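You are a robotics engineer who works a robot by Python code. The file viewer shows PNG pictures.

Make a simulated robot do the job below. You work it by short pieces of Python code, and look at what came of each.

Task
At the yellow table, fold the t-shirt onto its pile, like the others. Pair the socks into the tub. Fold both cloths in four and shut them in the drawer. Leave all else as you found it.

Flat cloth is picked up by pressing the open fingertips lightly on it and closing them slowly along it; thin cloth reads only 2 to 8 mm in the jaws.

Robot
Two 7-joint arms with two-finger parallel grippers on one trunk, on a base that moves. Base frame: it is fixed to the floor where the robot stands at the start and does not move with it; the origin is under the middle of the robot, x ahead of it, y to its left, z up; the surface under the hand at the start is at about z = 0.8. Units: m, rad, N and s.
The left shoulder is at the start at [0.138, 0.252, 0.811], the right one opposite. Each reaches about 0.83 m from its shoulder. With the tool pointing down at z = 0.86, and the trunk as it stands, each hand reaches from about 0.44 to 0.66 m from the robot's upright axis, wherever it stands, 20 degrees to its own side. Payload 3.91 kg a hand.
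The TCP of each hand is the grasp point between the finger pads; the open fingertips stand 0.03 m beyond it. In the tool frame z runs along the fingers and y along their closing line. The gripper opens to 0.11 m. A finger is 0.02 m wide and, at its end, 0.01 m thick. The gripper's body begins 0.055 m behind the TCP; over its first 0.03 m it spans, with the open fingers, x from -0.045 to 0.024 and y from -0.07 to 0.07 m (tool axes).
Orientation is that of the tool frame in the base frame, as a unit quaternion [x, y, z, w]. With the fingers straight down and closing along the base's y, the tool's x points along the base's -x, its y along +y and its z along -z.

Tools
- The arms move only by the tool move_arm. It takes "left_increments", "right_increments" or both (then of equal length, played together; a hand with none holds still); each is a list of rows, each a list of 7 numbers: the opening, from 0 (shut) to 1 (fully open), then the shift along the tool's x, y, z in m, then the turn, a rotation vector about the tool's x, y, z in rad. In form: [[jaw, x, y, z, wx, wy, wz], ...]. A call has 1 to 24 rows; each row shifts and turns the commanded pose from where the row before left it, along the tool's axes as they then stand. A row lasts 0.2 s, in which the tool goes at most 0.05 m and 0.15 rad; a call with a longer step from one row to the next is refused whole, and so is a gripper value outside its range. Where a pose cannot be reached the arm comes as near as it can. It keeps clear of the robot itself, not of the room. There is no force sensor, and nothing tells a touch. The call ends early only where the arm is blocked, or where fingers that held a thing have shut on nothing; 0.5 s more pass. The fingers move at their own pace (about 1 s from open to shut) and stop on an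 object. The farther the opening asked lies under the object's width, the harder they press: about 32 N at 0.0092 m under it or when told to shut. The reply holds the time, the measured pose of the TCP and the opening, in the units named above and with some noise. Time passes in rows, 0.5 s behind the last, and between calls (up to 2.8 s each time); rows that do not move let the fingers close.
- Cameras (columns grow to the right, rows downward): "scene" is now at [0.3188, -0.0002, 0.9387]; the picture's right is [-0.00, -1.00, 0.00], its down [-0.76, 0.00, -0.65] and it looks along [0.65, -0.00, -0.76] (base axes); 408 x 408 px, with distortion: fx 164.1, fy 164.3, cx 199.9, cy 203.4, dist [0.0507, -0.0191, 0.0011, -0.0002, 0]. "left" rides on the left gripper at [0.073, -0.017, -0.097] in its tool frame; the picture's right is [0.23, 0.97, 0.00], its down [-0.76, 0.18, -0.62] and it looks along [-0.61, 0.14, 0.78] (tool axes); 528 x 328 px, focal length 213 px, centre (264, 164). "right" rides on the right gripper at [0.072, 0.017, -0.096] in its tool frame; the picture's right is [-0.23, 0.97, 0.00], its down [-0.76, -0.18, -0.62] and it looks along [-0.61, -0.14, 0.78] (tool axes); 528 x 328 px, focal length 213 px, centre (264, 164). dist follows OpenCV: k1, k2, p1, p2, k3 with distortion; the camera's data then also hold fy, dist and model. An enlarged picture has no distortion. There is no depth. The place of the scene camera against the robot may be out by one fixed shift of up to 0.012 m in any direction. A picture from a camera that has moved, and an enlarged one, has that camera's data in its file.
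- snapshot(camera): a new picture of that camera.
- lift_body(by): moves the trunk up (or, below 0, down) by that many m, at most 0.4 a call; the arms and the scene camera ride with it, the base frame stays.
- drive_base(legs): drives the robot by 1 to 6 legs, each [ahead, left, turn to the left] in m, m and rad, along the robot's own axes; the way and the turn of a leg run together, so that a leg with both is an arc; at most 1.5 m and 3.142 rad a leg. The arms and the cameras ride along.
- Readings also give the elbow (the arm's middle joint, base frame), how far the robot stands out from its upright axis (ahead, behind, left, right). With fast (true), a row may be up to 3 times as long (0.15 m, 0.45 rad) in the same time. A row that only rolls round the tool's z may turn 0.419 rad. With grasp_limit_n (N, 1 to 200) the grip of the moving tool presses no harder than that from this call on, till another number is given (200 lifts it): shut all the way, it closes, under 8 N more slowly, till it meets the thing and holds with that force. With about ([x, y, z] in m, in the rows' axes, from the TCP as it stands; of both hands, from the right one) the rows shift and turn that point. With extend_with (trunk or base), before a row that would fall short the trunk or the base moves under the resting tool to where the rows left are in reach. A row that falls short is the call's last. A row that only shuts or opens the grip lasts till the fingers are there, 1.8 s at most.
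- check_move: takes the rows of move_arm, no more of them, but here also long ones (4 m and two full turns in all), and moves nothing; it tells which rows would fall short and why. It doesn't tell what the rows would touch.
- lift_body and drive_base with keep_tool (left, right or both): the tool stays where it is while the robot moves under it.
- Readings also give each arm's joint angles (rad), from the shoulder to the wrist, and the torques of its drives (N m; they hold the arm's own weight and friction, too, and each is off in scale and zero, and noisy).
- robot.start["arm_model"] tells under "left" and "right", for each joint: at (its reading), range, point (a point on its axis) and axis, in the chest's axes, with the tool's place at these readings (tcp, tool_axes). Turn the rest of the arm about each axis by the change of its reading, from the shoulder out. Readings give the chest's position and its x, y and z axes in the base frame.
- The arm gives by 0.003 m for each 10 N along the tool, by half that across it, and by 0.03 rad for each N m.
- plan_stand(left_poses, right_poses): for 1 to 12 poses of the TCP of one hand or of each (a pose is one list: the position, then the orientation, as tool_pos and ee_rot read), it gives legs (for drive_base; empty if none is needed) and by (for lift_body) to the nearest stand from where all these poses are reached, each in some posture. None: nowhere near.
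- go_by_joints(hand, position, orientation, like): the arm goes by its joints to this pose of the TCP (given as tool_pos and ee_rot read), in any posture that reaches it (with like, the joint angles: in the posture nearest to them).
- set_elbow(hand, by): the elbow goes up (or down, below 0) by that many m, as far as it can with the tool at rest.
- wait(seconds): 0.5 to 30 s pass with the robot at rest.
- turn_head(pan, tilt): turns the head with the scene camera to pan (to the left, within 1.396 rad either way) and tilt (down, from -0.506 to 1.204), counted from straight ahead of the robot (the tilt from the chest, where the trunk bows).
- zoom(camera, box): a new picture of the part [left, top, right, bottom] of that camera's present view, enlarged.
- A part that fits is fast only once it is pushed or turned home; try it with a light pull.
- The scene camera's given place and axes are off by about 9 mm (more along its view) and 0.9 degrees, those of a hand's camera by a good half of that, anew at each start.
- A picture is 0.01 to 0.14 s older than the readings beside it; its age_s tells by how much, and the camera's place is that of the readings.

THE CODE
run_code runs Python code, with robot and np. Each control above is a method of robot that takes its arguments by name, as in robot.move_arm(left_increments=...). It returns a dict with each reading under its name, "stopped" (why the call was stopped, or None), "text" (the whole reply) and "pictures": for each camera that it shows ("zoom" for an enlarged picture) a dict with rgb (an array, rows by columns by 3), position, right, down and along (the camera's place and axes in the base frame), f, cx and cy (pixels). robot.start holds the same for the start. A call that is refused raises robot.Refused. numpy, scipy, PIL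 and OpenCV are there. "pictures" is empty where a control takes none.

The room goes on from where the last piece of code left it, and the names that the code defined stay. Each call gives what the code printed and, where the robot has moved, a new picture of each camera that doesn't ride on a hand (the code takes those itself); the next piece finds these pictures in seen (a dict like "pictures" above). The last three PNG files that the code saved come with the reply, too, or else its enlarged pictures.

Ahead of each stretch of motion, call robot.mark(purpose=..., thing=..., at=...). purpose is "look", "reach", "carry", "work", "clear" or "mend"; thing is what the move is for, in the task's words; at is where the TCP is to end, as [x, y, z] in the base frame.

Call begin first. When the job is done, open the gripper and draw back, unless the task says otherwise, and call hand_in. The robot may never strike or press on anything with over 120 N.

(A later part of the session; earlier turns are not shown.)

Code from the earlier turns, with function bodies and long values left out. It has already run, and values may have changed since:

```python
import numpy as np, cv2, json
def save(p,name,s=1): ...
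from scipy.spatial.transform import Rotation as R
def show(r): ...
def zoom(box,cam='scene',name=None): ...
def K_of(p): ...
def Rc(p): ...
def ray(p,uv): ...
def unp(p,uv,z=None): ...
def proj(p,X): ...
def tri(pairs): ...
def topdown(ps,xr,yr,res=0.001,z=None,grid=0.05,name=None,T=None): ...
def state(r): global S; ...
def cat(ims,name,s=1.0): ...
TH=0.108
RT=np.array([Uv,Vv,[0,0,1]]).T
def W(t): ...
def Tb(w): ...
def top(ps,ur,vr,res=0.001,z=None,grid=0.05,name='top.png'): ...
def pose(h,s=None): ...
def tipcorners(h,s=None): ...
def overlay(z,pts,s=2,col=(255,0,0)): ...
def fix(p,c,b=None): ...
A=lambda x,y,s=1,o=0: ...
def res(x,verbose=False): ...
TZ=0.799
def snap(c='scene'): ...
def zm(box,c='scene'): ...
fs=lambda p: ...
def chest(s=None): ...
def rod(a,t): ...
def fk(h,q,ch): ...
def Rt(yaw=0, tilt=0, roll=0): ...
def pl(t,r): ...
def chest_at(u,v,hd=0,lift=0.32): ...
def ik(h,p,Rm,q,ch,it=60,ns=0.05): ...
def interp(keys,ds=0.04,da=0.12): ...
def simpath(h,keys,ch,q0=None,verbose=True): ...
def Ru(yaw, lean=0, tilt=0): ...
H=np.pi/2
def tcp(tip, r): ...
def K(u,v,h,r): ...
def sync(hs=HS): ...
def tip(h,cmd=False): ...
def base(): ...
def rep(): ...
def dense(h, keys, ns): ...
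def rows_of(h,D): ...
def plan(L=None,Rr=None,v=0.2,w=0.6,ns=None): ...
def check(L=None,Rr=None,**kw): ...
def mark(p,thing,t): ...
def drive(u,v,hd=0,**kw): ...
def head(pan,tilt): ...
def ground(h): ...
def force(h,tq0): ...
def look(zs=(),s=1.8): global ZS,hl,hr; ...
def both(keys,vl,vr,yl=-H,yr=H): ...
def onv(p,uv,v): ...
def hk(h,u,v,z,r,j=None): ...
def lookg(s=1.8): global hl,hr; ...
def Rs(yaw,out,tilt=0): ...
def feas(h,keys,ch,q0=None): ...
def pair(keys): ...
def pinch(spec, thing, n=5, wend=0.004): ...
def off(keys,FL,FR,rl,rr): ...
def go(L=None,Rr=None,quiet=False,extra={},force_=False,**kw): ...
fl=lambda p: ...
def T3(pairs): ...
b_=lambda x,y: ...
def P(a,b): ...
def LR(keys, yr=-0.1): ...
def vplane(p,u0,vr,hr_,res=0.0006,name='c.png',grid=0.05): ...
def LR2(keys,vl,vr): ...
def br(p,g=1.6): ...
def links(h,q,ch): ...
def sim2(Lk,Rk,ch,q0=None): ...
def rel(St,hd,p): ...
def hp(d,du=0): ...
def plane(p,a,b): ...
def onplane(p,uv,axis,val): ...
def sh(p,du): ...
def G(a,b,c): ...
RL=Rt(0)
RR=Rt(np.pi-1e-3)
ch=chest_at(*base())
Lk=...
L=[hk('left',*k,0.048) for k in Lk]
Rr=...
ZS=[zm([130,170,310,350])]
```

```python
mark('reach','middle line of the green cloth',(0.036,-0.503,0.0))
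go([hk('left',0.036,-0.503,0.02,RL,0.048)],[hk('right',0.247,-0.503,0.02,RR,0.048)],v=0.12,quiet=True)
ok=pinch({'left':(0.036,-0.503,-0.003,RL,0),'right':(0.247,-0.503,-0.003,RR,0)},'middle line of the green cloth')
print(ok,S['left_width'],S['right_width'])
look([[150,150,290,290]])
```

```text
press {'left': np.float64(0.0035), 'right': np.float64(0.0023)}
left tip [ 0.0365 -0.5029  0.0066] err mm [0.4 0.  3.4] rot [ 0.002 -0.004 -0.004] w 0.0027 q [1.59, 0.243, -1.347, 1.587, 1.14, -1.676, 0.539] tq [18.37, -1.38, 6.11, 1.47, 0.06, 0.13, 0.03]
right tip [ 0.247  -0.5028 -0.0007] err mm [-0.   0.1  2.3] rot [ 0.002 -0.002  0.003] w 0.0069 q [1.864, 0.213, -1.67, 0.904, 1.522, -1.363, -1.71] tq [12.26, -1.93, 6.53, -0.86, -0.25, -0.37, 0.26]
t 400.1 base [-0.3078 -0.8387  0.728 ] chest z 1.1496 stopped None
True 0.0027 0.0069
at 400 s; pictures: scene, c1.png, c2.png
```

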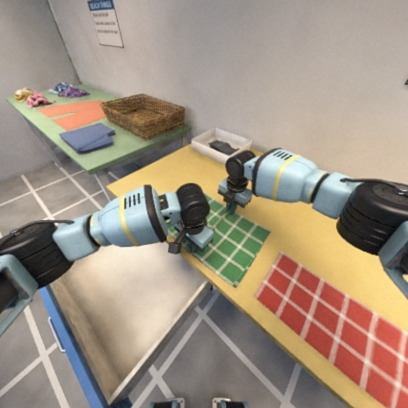

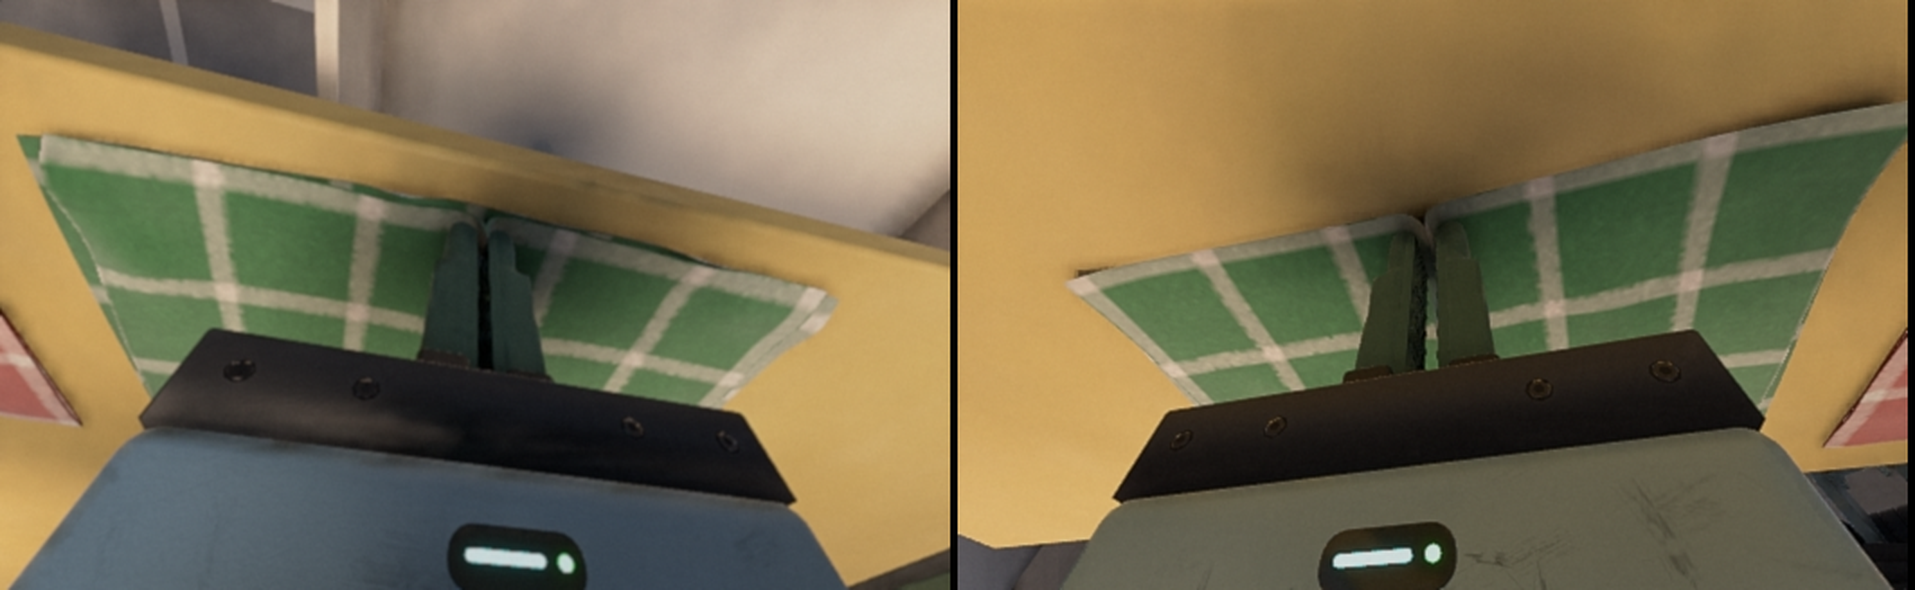

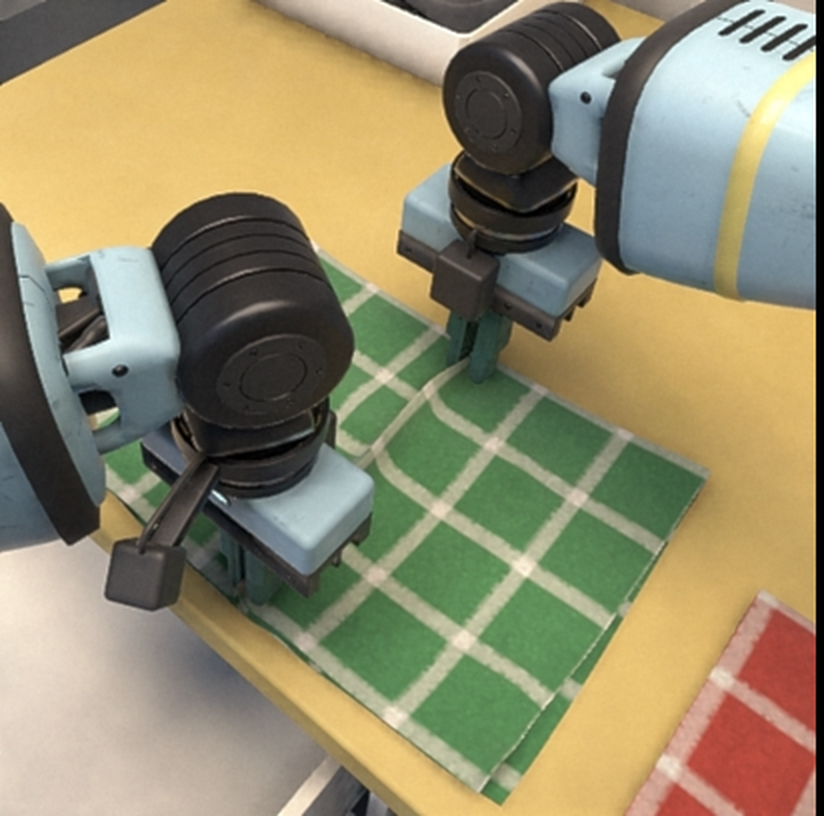

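```python
zl=zm([215,90,325,158],'left'); zs=zm([178,235,225,282]); cat([br(zl,1.5)],'a.png',2.6); cat([br(zs,1.3)],'b.png',2.4)
```

```text
at 400 s; pictures: a.png, b.png
```

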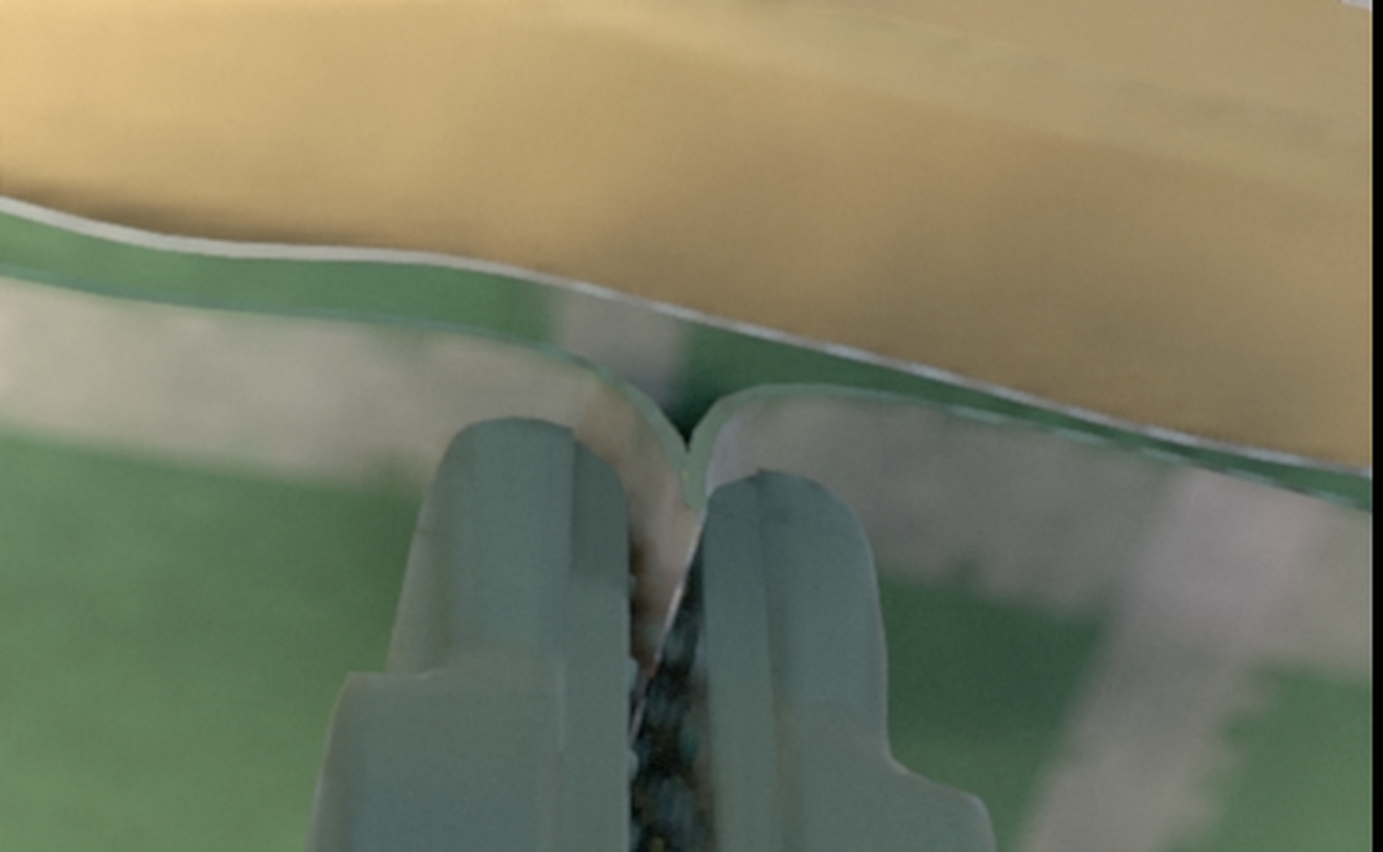

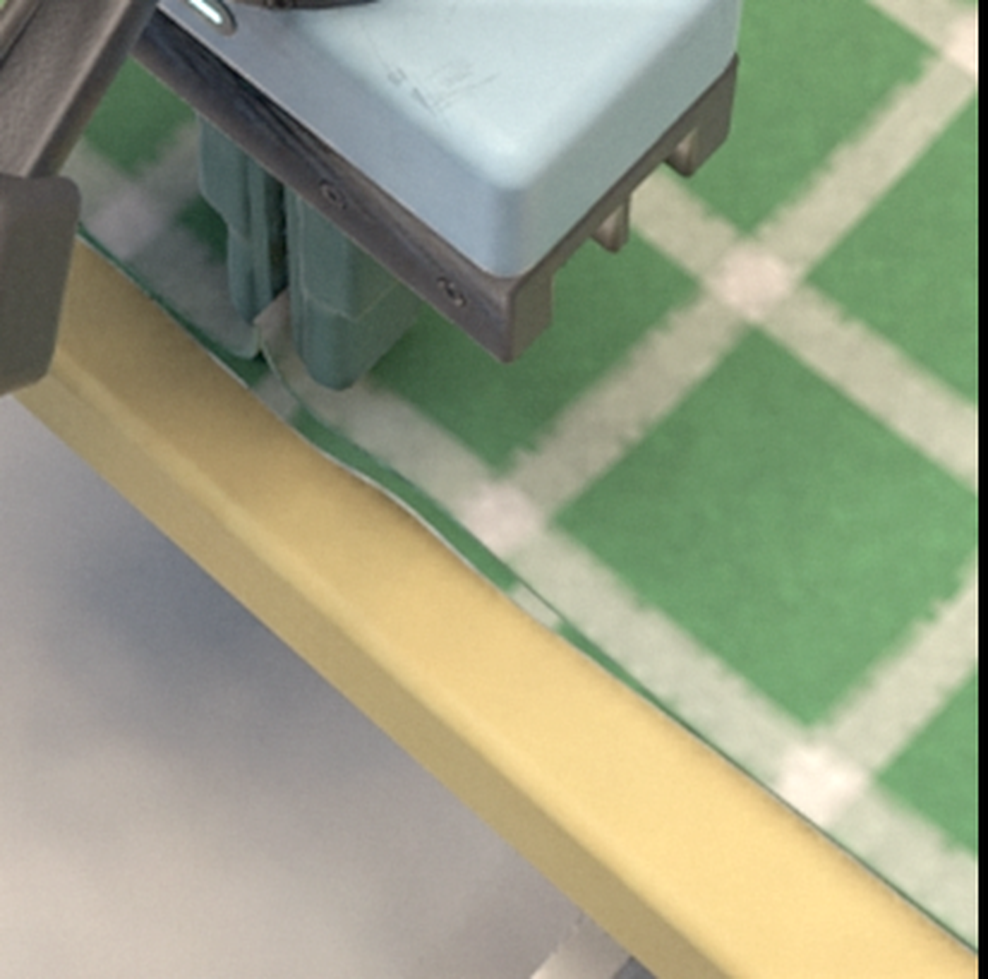

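```python
mark('mend','lower layer of the green cloth',(0.03,-0.503,0.012))
RL2=Rt(0,0.3)
go([hk('left',0.051,-0.503,-0.001,RL),hk('left',0.051,-0.503,0.006,RL,0.03),hk('left',0.034,-0.503,0.014,RL2,0.048)],ns=[2,3,3])
hl=snap('left'); zl=zm([195,70,345,163],'left'); zs=zm([175,228,235,288]); cat([br(zl,1.4)],'a.png',2.6); cat([br(zs,1.2)],'b.png',2.4)
top([zl],(-0.01,0.08),(-0.58,-0.43),0.00015,TZ+0.001,0.01,'top.png'); None
```

```text
left tip [ 0.0337 -0.503   0.0211] err mm [-0.3 -0.   0.9] rot [-0.001  0.     0.003] w 0.0483 q [1.531, 0.408, -1.332, 1.873, 0.962, -1.485, 0.644] tq [19.12, -0.67, 8.38, 2.18, 0.01, 0.19, -0.02]
right tip [ 0.2472 -0.5027 -0.0007] err mm [0.2 0.2 2.3] rot [ 0.002 -0.002  0.003] w 0.0069 q [1.862, 0.213, -1.67, 0.902, 1.522, -1.361, -1.712] tq [12.44, -2.04, 6.76, -1.03, -0.37, -0.42, 0.29]
t 402.2 base [-0.3078 -0.8387  0.728 ] chest z 1.1503 stopped None
at 402 s; pictures: scene, a.png, b.png, top.png
```

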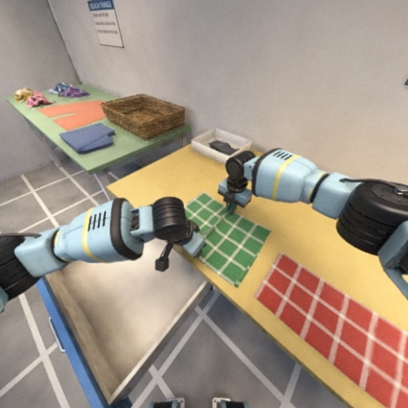

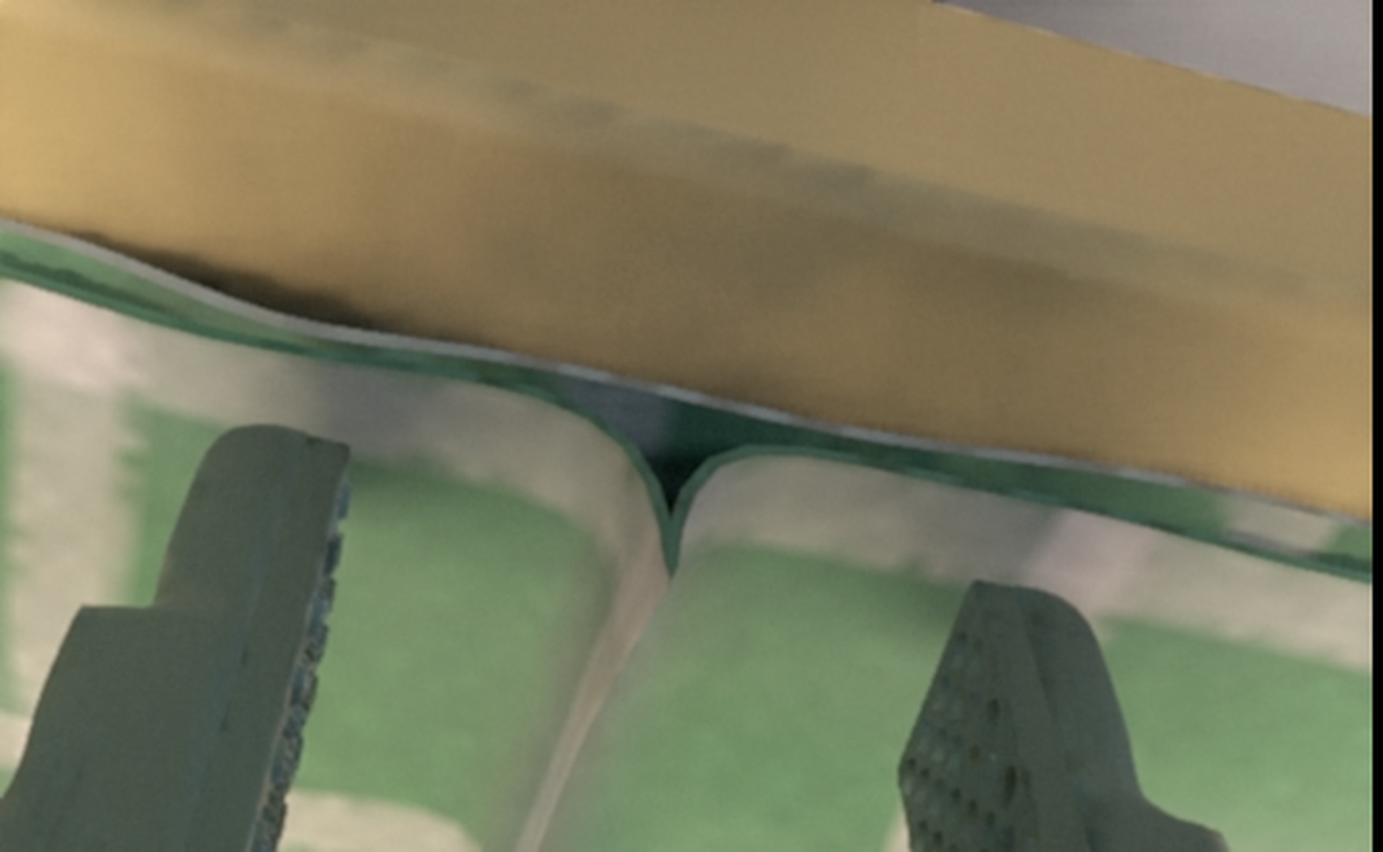

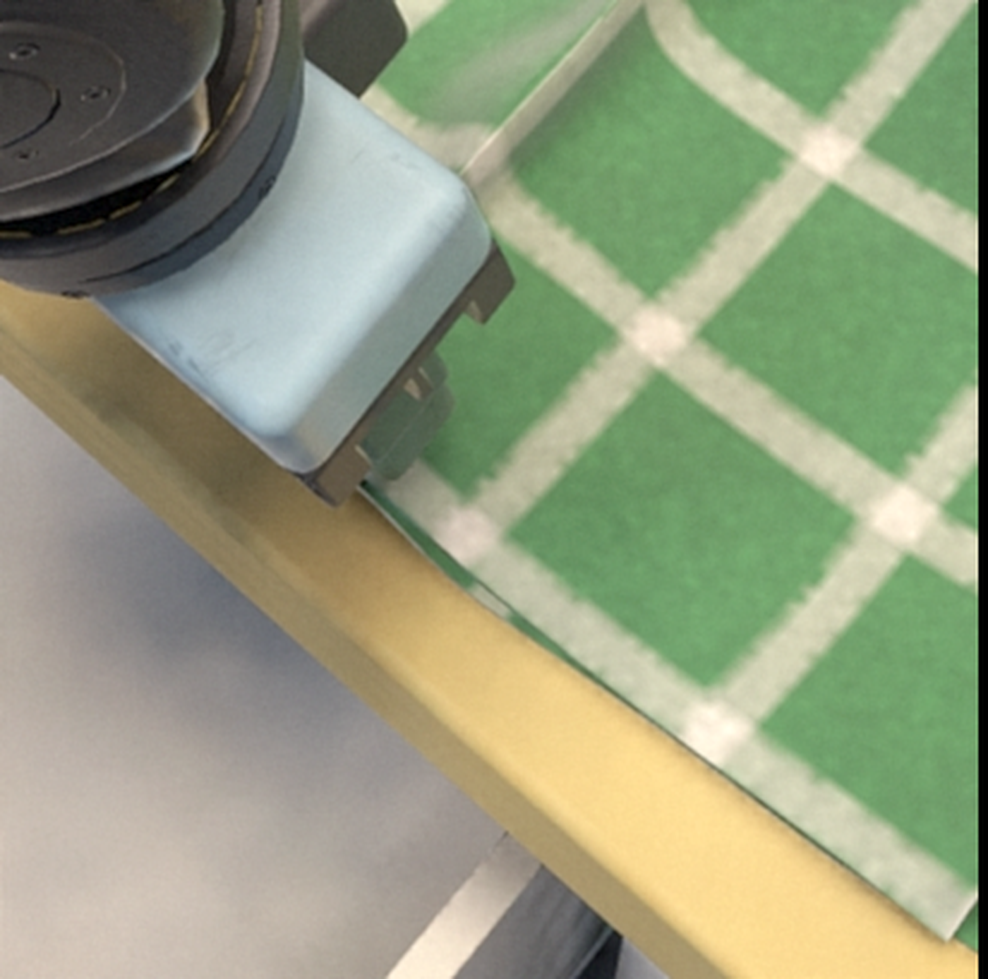

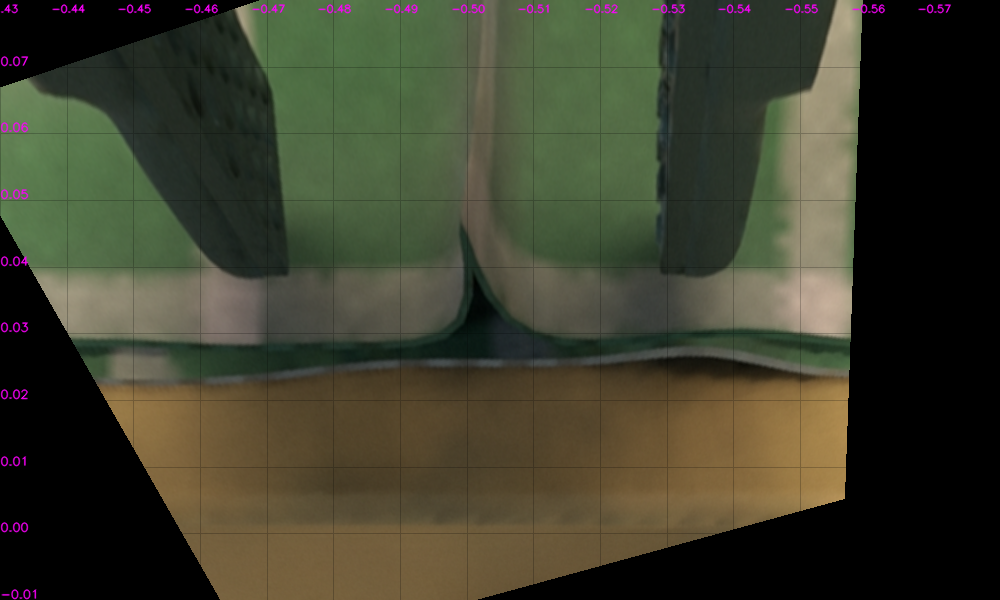

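```python
mark('mend','lower layer of the green cloth',(0.05,-0.503,0.02))
go([hk('left',0.042,-0.502,0.012,RL,0.018),hk('left',0.042,-0.502,-0.002,RL,0.018),hk('left',0.042,-0.502,-0.002,RL,0.064)],ns=[3,2,5],quiet=True)
go([hk('left',0.044,-0.503,0.014,Rt(0,0.1),0.064),hk('left',0.05,-0.503,0.03,Rt(0,0.2),0.055)],[hk('right',0.246,-0.503,0.02,RR),hk('right',0.235,-0.503,0.08,Rt(np.pi-1e-3,-0.15))],ns=[2,4])
hl=snap('left'); hr=snap('right'); cat([hl,hr],'c1.png',1.8); zl=zm([175,50,365,168],'left'); zs=zm([160,170,290,300]); cat([br(zl,1.3)],'a.png',2.4); cat([zs],'b.png',2.4)
```

```text
left tip [ 0.0502 -0.5029  0.0363] err mm [0.1 0.1 0.1] rot [ 0.001 -0.001  0.003] w 0.0567 q [1.588, 0.316, -1.309, 1.744, 1.056, -1.581, 0.599] tq [20.99, -0.76, 8.72, 2.22, 0.04, 0.01, 0.08]
right tip [ 0.2356 -0.5028  0.0789] err mm [ 0.5  0.2 -1.2] rot [-0.001 -0.004  0.005] w 0.0066 q [2.019, 0.267, -1.703, 1.171, 1.459, -1.454, -1.496] tq [14.33, -2.57, 10.82, -1.97, -0.31, -0.29, 0.22]
t 406.2 base [-0.3078 -0.8387  0.728 ] chest z 1.1504 stopped None
at 406 s; pictures: scene, c1.png, a.png, b.png
```

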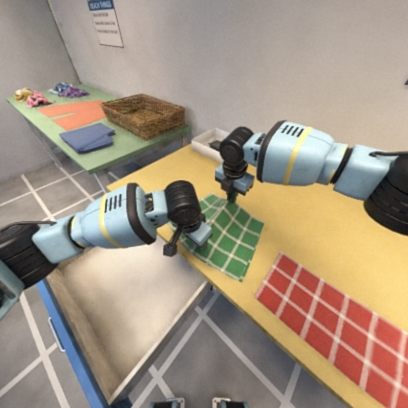

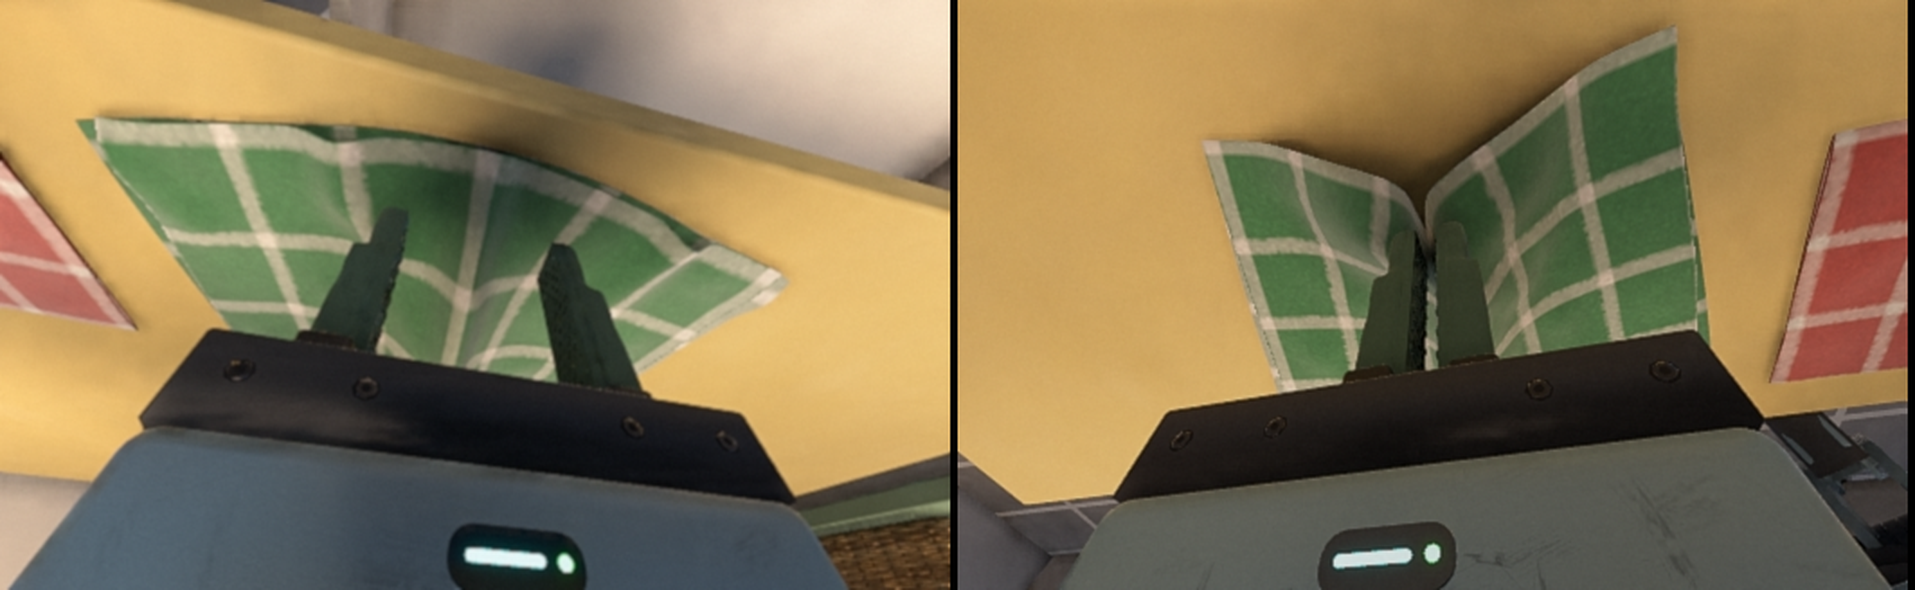

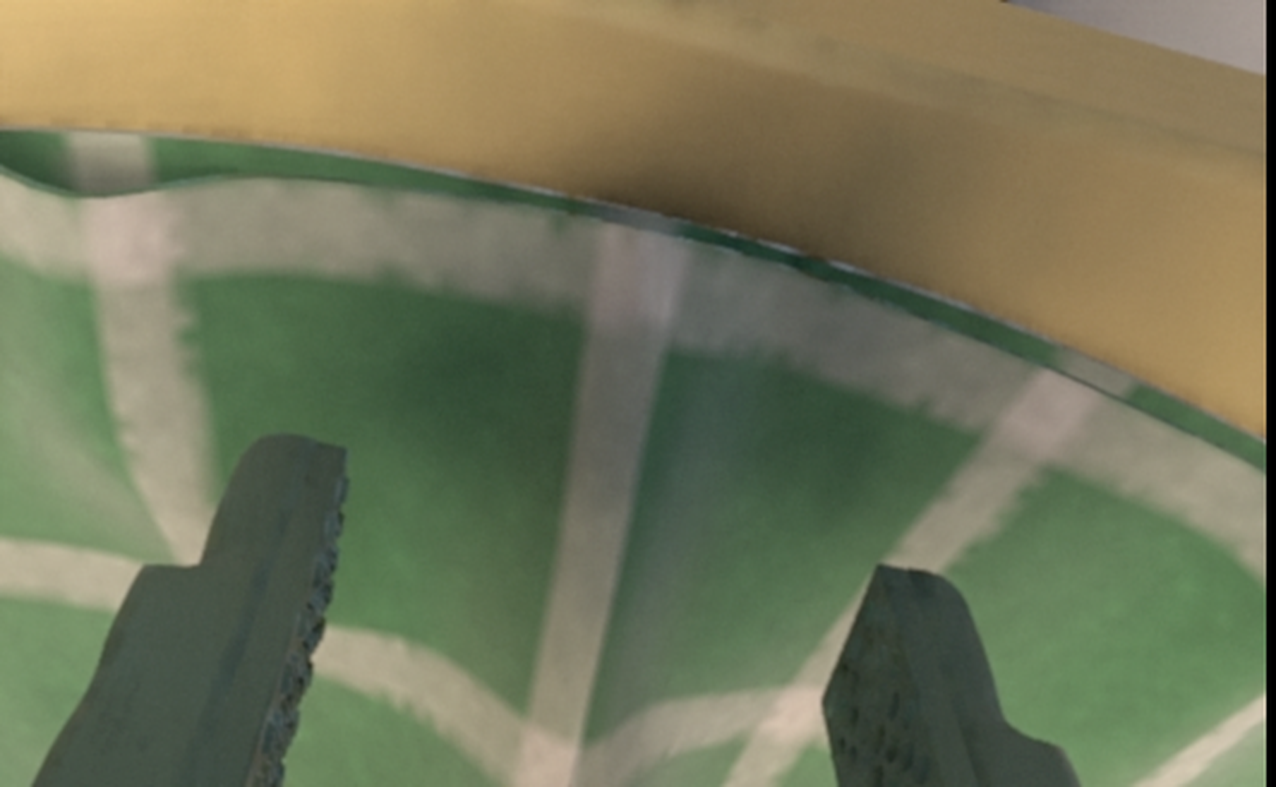

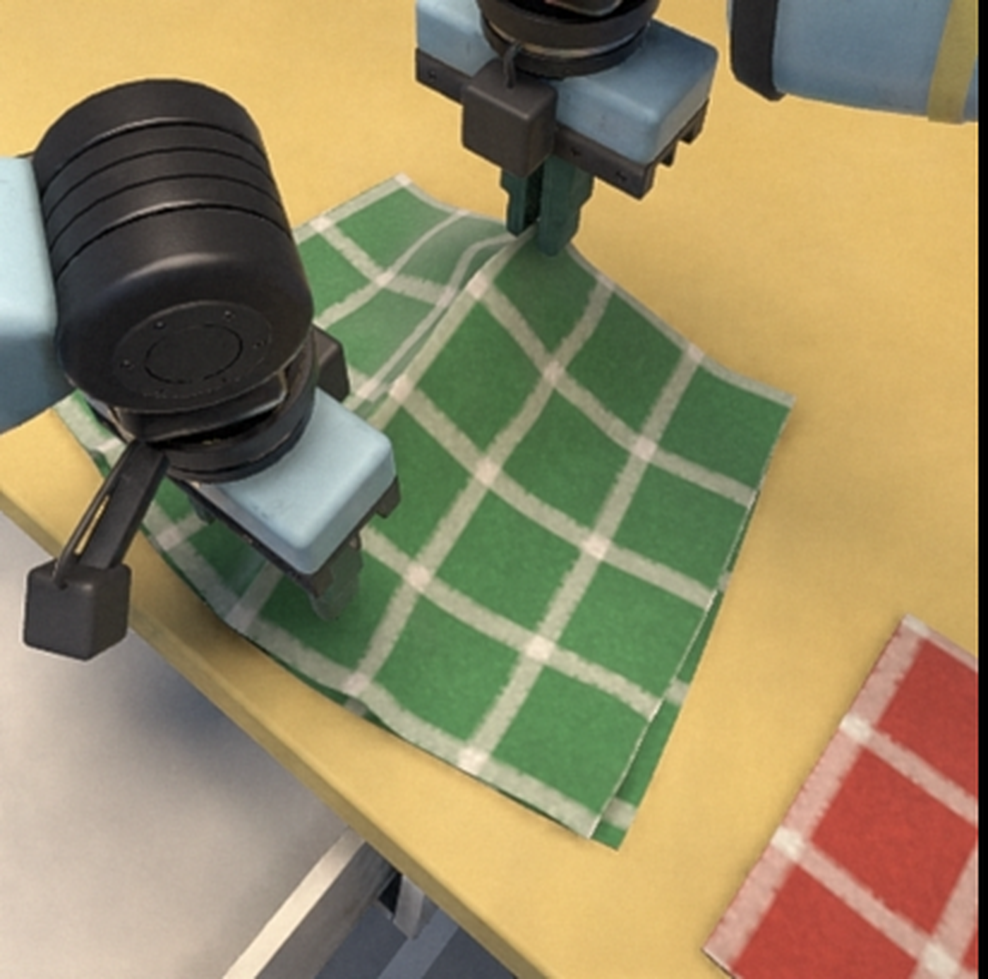

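```python
e=T3([(zl,np.array([640,275])/2.4),(zs,np.array([243,610])/2.4)])
print([Tb(unp(zl,np.array([550,765])/2.4,TZ+z))[:2].round(4) for z in (0.01,0.02,0.03)])
print([Tb(unp(zl,np.array([650,215])/2.4,TZ+z))[:2].round(4) for z in (0.0,0.005)])
```

```text
[ 0.025  -0.5062  0.0128] [array([-0.6, -1.8]), array([ 0.1, -0.5])]
[array([ 0.1092, -0.4983]), array([ 0.0977, -0.5   ]), array([ 0.0861, -0.5018])]
[array([ 0.0254, -0.5051]), array([ 0.0228, -0.5057])]
at 406 s; pictures: none, as the robot has not moved
```

```python
mark('reach','middle line of the green cloth',(0.057,-0.501,0.0))
go([hk('left',0.057,-0.501,0.016,RL,0.05)],ns=[2],quiet=True)
ok=pinch({'left':(0.057,-0.501,-0.002,RL,0)},'middle line of the green cloth')
print(ok,S['left_width'],S['right_width'])
hl=snap('left'); zl=zm([175,50,365,168],'left'); zs=zm([160,170,290,300]); cat([br(zl,1.3)],'a.png',2.4); cat([zs],'b.png',2.4)
```

```text
press {'left': np.float64(0.0027)}
left tip [ 0.0582 -0.5012  0.0076] err mm [ 1.  -0.2  3.4] rot [-0.    -0.006 -0.004] w 0.0036 q [1.616, 0.194, -1.358, 1.489, 1.148, -1.649, 0.503] tq [17.86, -0.93, 5.82, 1.61, 0.1, -0.28, 0.09]
right tip [ 0.2341 -0.5025  0.0786] err mm [-0.9  0.6 -1.4] rot [-0.002 -0.     0.005] w 0.0066 q [2.035, 0.265, -1.73, 1.173, 1.484, -1.438, -1.494] tq [14.97, -1.09, 10.42, -3.16, -0.93, -0.43, 0.24]
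t 411.1 base [-0.3078 -0.8387  0.728 ] chest z 1.15 stopped None
True 0.0036 0.0066
at 411 s; pictures: scene, a.png, b.png
```

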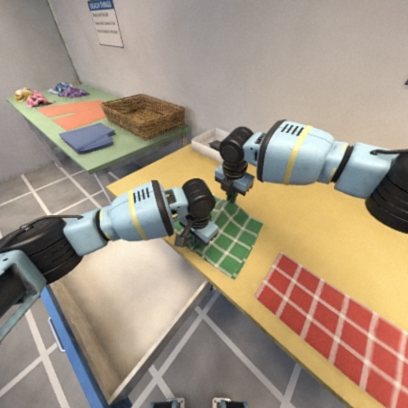

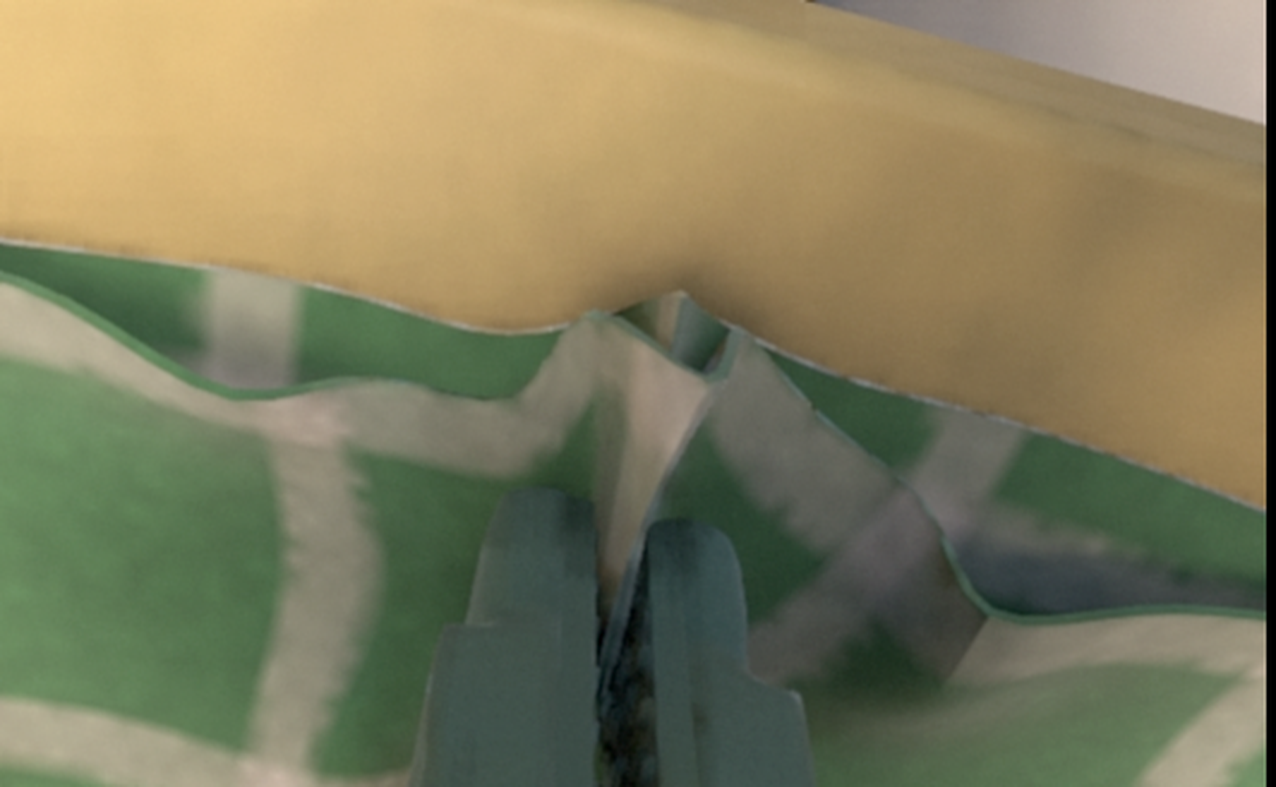

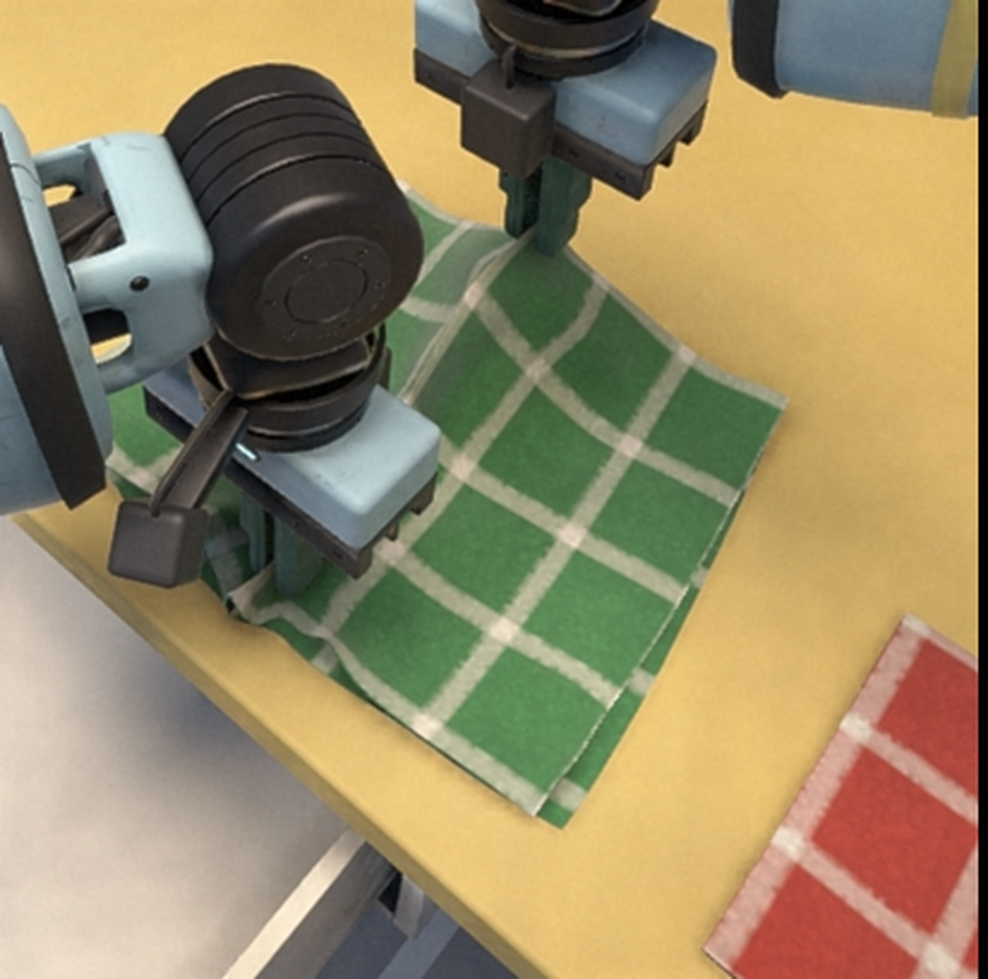

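```python
print('start at',Tb([0,0,0]),TH)
def P2(keys):
    # (cu,cv,h,psi(dir right->left),spacing,tiltL,tiltR,lean,[jaw]); lean>0: fingers point along the pair's forward direction
    L=[];Rr=[]
    for k in keys:
        cu,cv,h,psi,sp,tl,tr,ln_=k[:8]; d=np.array([np.cos(psi),np.sin(psi)])*sp/2
        Rl=R.from_rotvec(-(RT@np.array([np.cos(psi),np.sin(psi),0]))*ln_)
        L.append(hk('left',cu+d[0],cv+d[1],h,Rl*Rt(psi-np.pi,tl),*k[8:])); Rr.append(hk('right',cu-d[0],cv-d[1],h,Rl*Rt(psi,tr),*k[8:]))
    return L,Rr
hd=base()[2]
L,Rr=P2([(0.143,-0.502,0.13,np.pi-0.02,0.19,0.0,0.0,0),(0.10,-0.515,0.20,np.pi-0.35,0.19,0.03,0.03,0),(0.05,-0.52,0.215,H+hd,0.19,0.05,0.05,0)])
L=[hk('left',0.05,-0.5015,0.05,Rt(0,0))]+L; Rr=[hk('right',0.2365,-0.503,0.09,Rt(np.pi-1e-3,-0.1))]+Rr
mark('work','fold the green cloth in four',L[-1])
go(L,Rr,v=[0.12,0.16,0.16,0.16],w=0.55)
ZS=[zm([100,130,300,330])]; cat(ZS,'c2.png',2.4)
hl=snap('left'); hr=snap('right'); cat([hl,hr],'c1.png',1.8)
```

```text
start at [-0.5217 -0.2697  0.    ] 0.108
left tip [-0.0127 -0.449   0.2218] err mm [0.5 0.1 0.6] rot [-0.001 -0.001  0.005] w 0.0036 q [2.107, 0.489, -1.372, 1.763, 1.698, -1.74, -0.272] tq [21.57, 0.54, 9.17, -1.52, -0.08, -0.2, 0.05]
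right tip [ 0.1132 -0.5902  0.2135] err mm [ 0.   0.7 -1.5] rot [-0.002  0.     0.005] w 0.0042 q [2.251, 0.52, -1.58, 1.778, 1.794, -1.585, -0.309] tq [11.14, -2.84, 11.02, -3.27, -0.11, -0.73, 0.27]
t 414.6 base [-0.3078 -0.8387  0.728 ] chest z 1.1506 stopped None
at 416 s; pictures: scene, c2.png, c1.png
```

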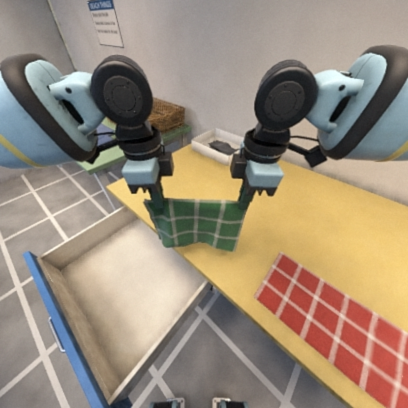

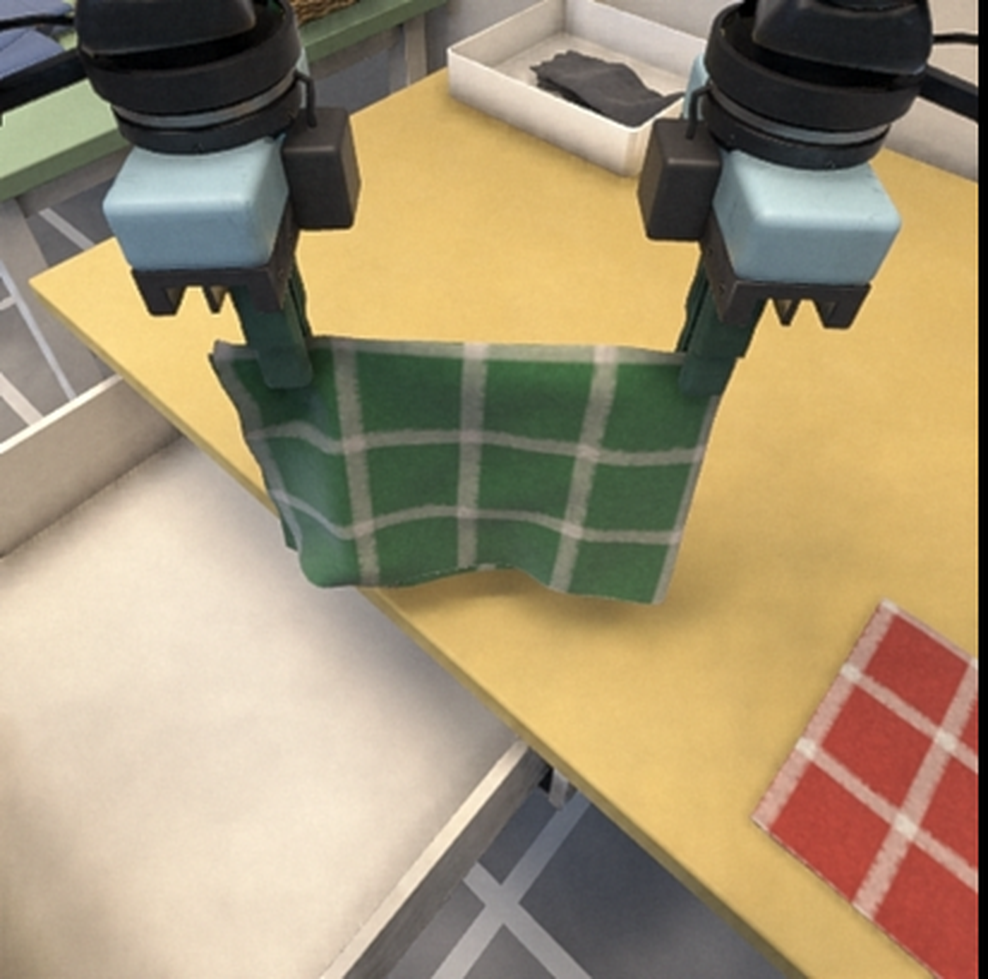

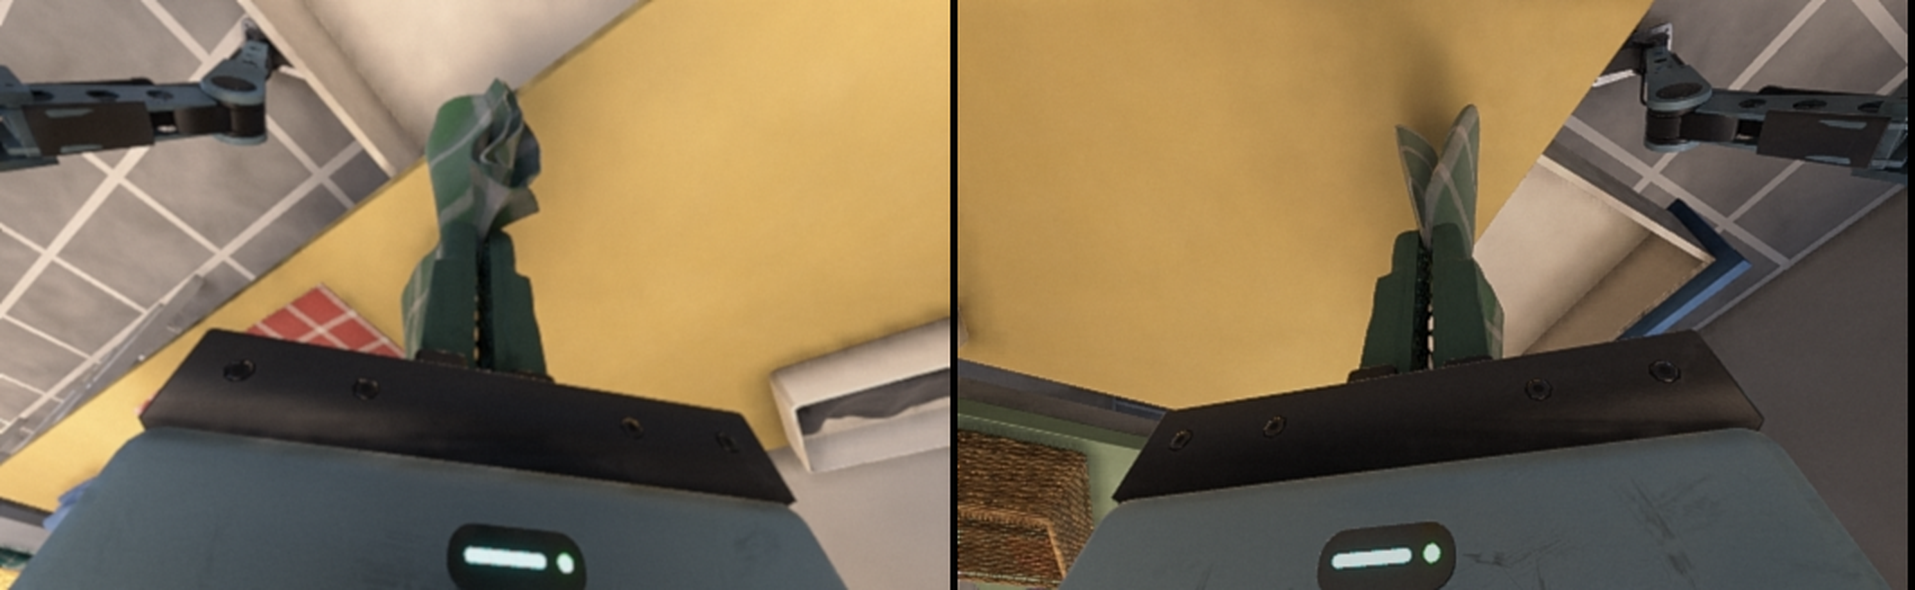

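```python
def drive2(pts,**kw):
    b=base(); legs=[]
    for u,v,h_ in pts:
        d=np.array([u-b[0],v-b[1]]); dth=h_-b[2]; a=b[2]+dth/2; k=1 if abs(dth)<1e-4 else (dth/2)/np.sin(dth/2)
        legs.append([float(k*(np.cos(a)*d[0]+np.sin(a)*d[1])),float(k*(-np.sin(a)*d[0]+np.cos(a)*d[1])),float(dth)]); b=np.array([u,v,h_])
    r=state(robot.drive_base(legs=legs,**kw)); sync(); print('base',base(),r['stopped'])
mark('carry','green cloth',(-0.15,-0.25,0.21))
drive2([(-0.60,-0.79,0.36),(-0.64,-0.33,0.0)])
rep()
ZS=[zm([60,150,340,408])]; cat(ZS,'c2.png',2.4)
hl=snap('left'); hr=snap('right'); cat([hl,hr],'c1.png',1.8)
```

```text
base [-0.6356 -0.33   -0.003 ] None
left tip [-0.1539 -0.2376  0.2218] err mm [0. 0. 0.] rot [0. 0. 0.] w 0.0036 q [2.107, 0.489, -1.37, 1.763, 1.698, -1.74, -0.276] tq [22.34, 0.13, 8.69, -1.65, 0.0, -0.29, 0.02]
right tip [-0.1544 -0.4271  0.2139] err mm [0. 0. 0.] rot [0. 0. 0.] w 0.0042 q [2.251, 0.52, -1.578, 1.778, 1.796, -1.585, -0.312] tq [11.13, -1.46, 11.41, -2.52, -0.19, -0.55, 0.33]
t 422.3 base [-0.6356 -0.33   -0.003 ] chest z 1.1504 stopped None
at 423 s; pictures: scene, c2.png, c1.png
```

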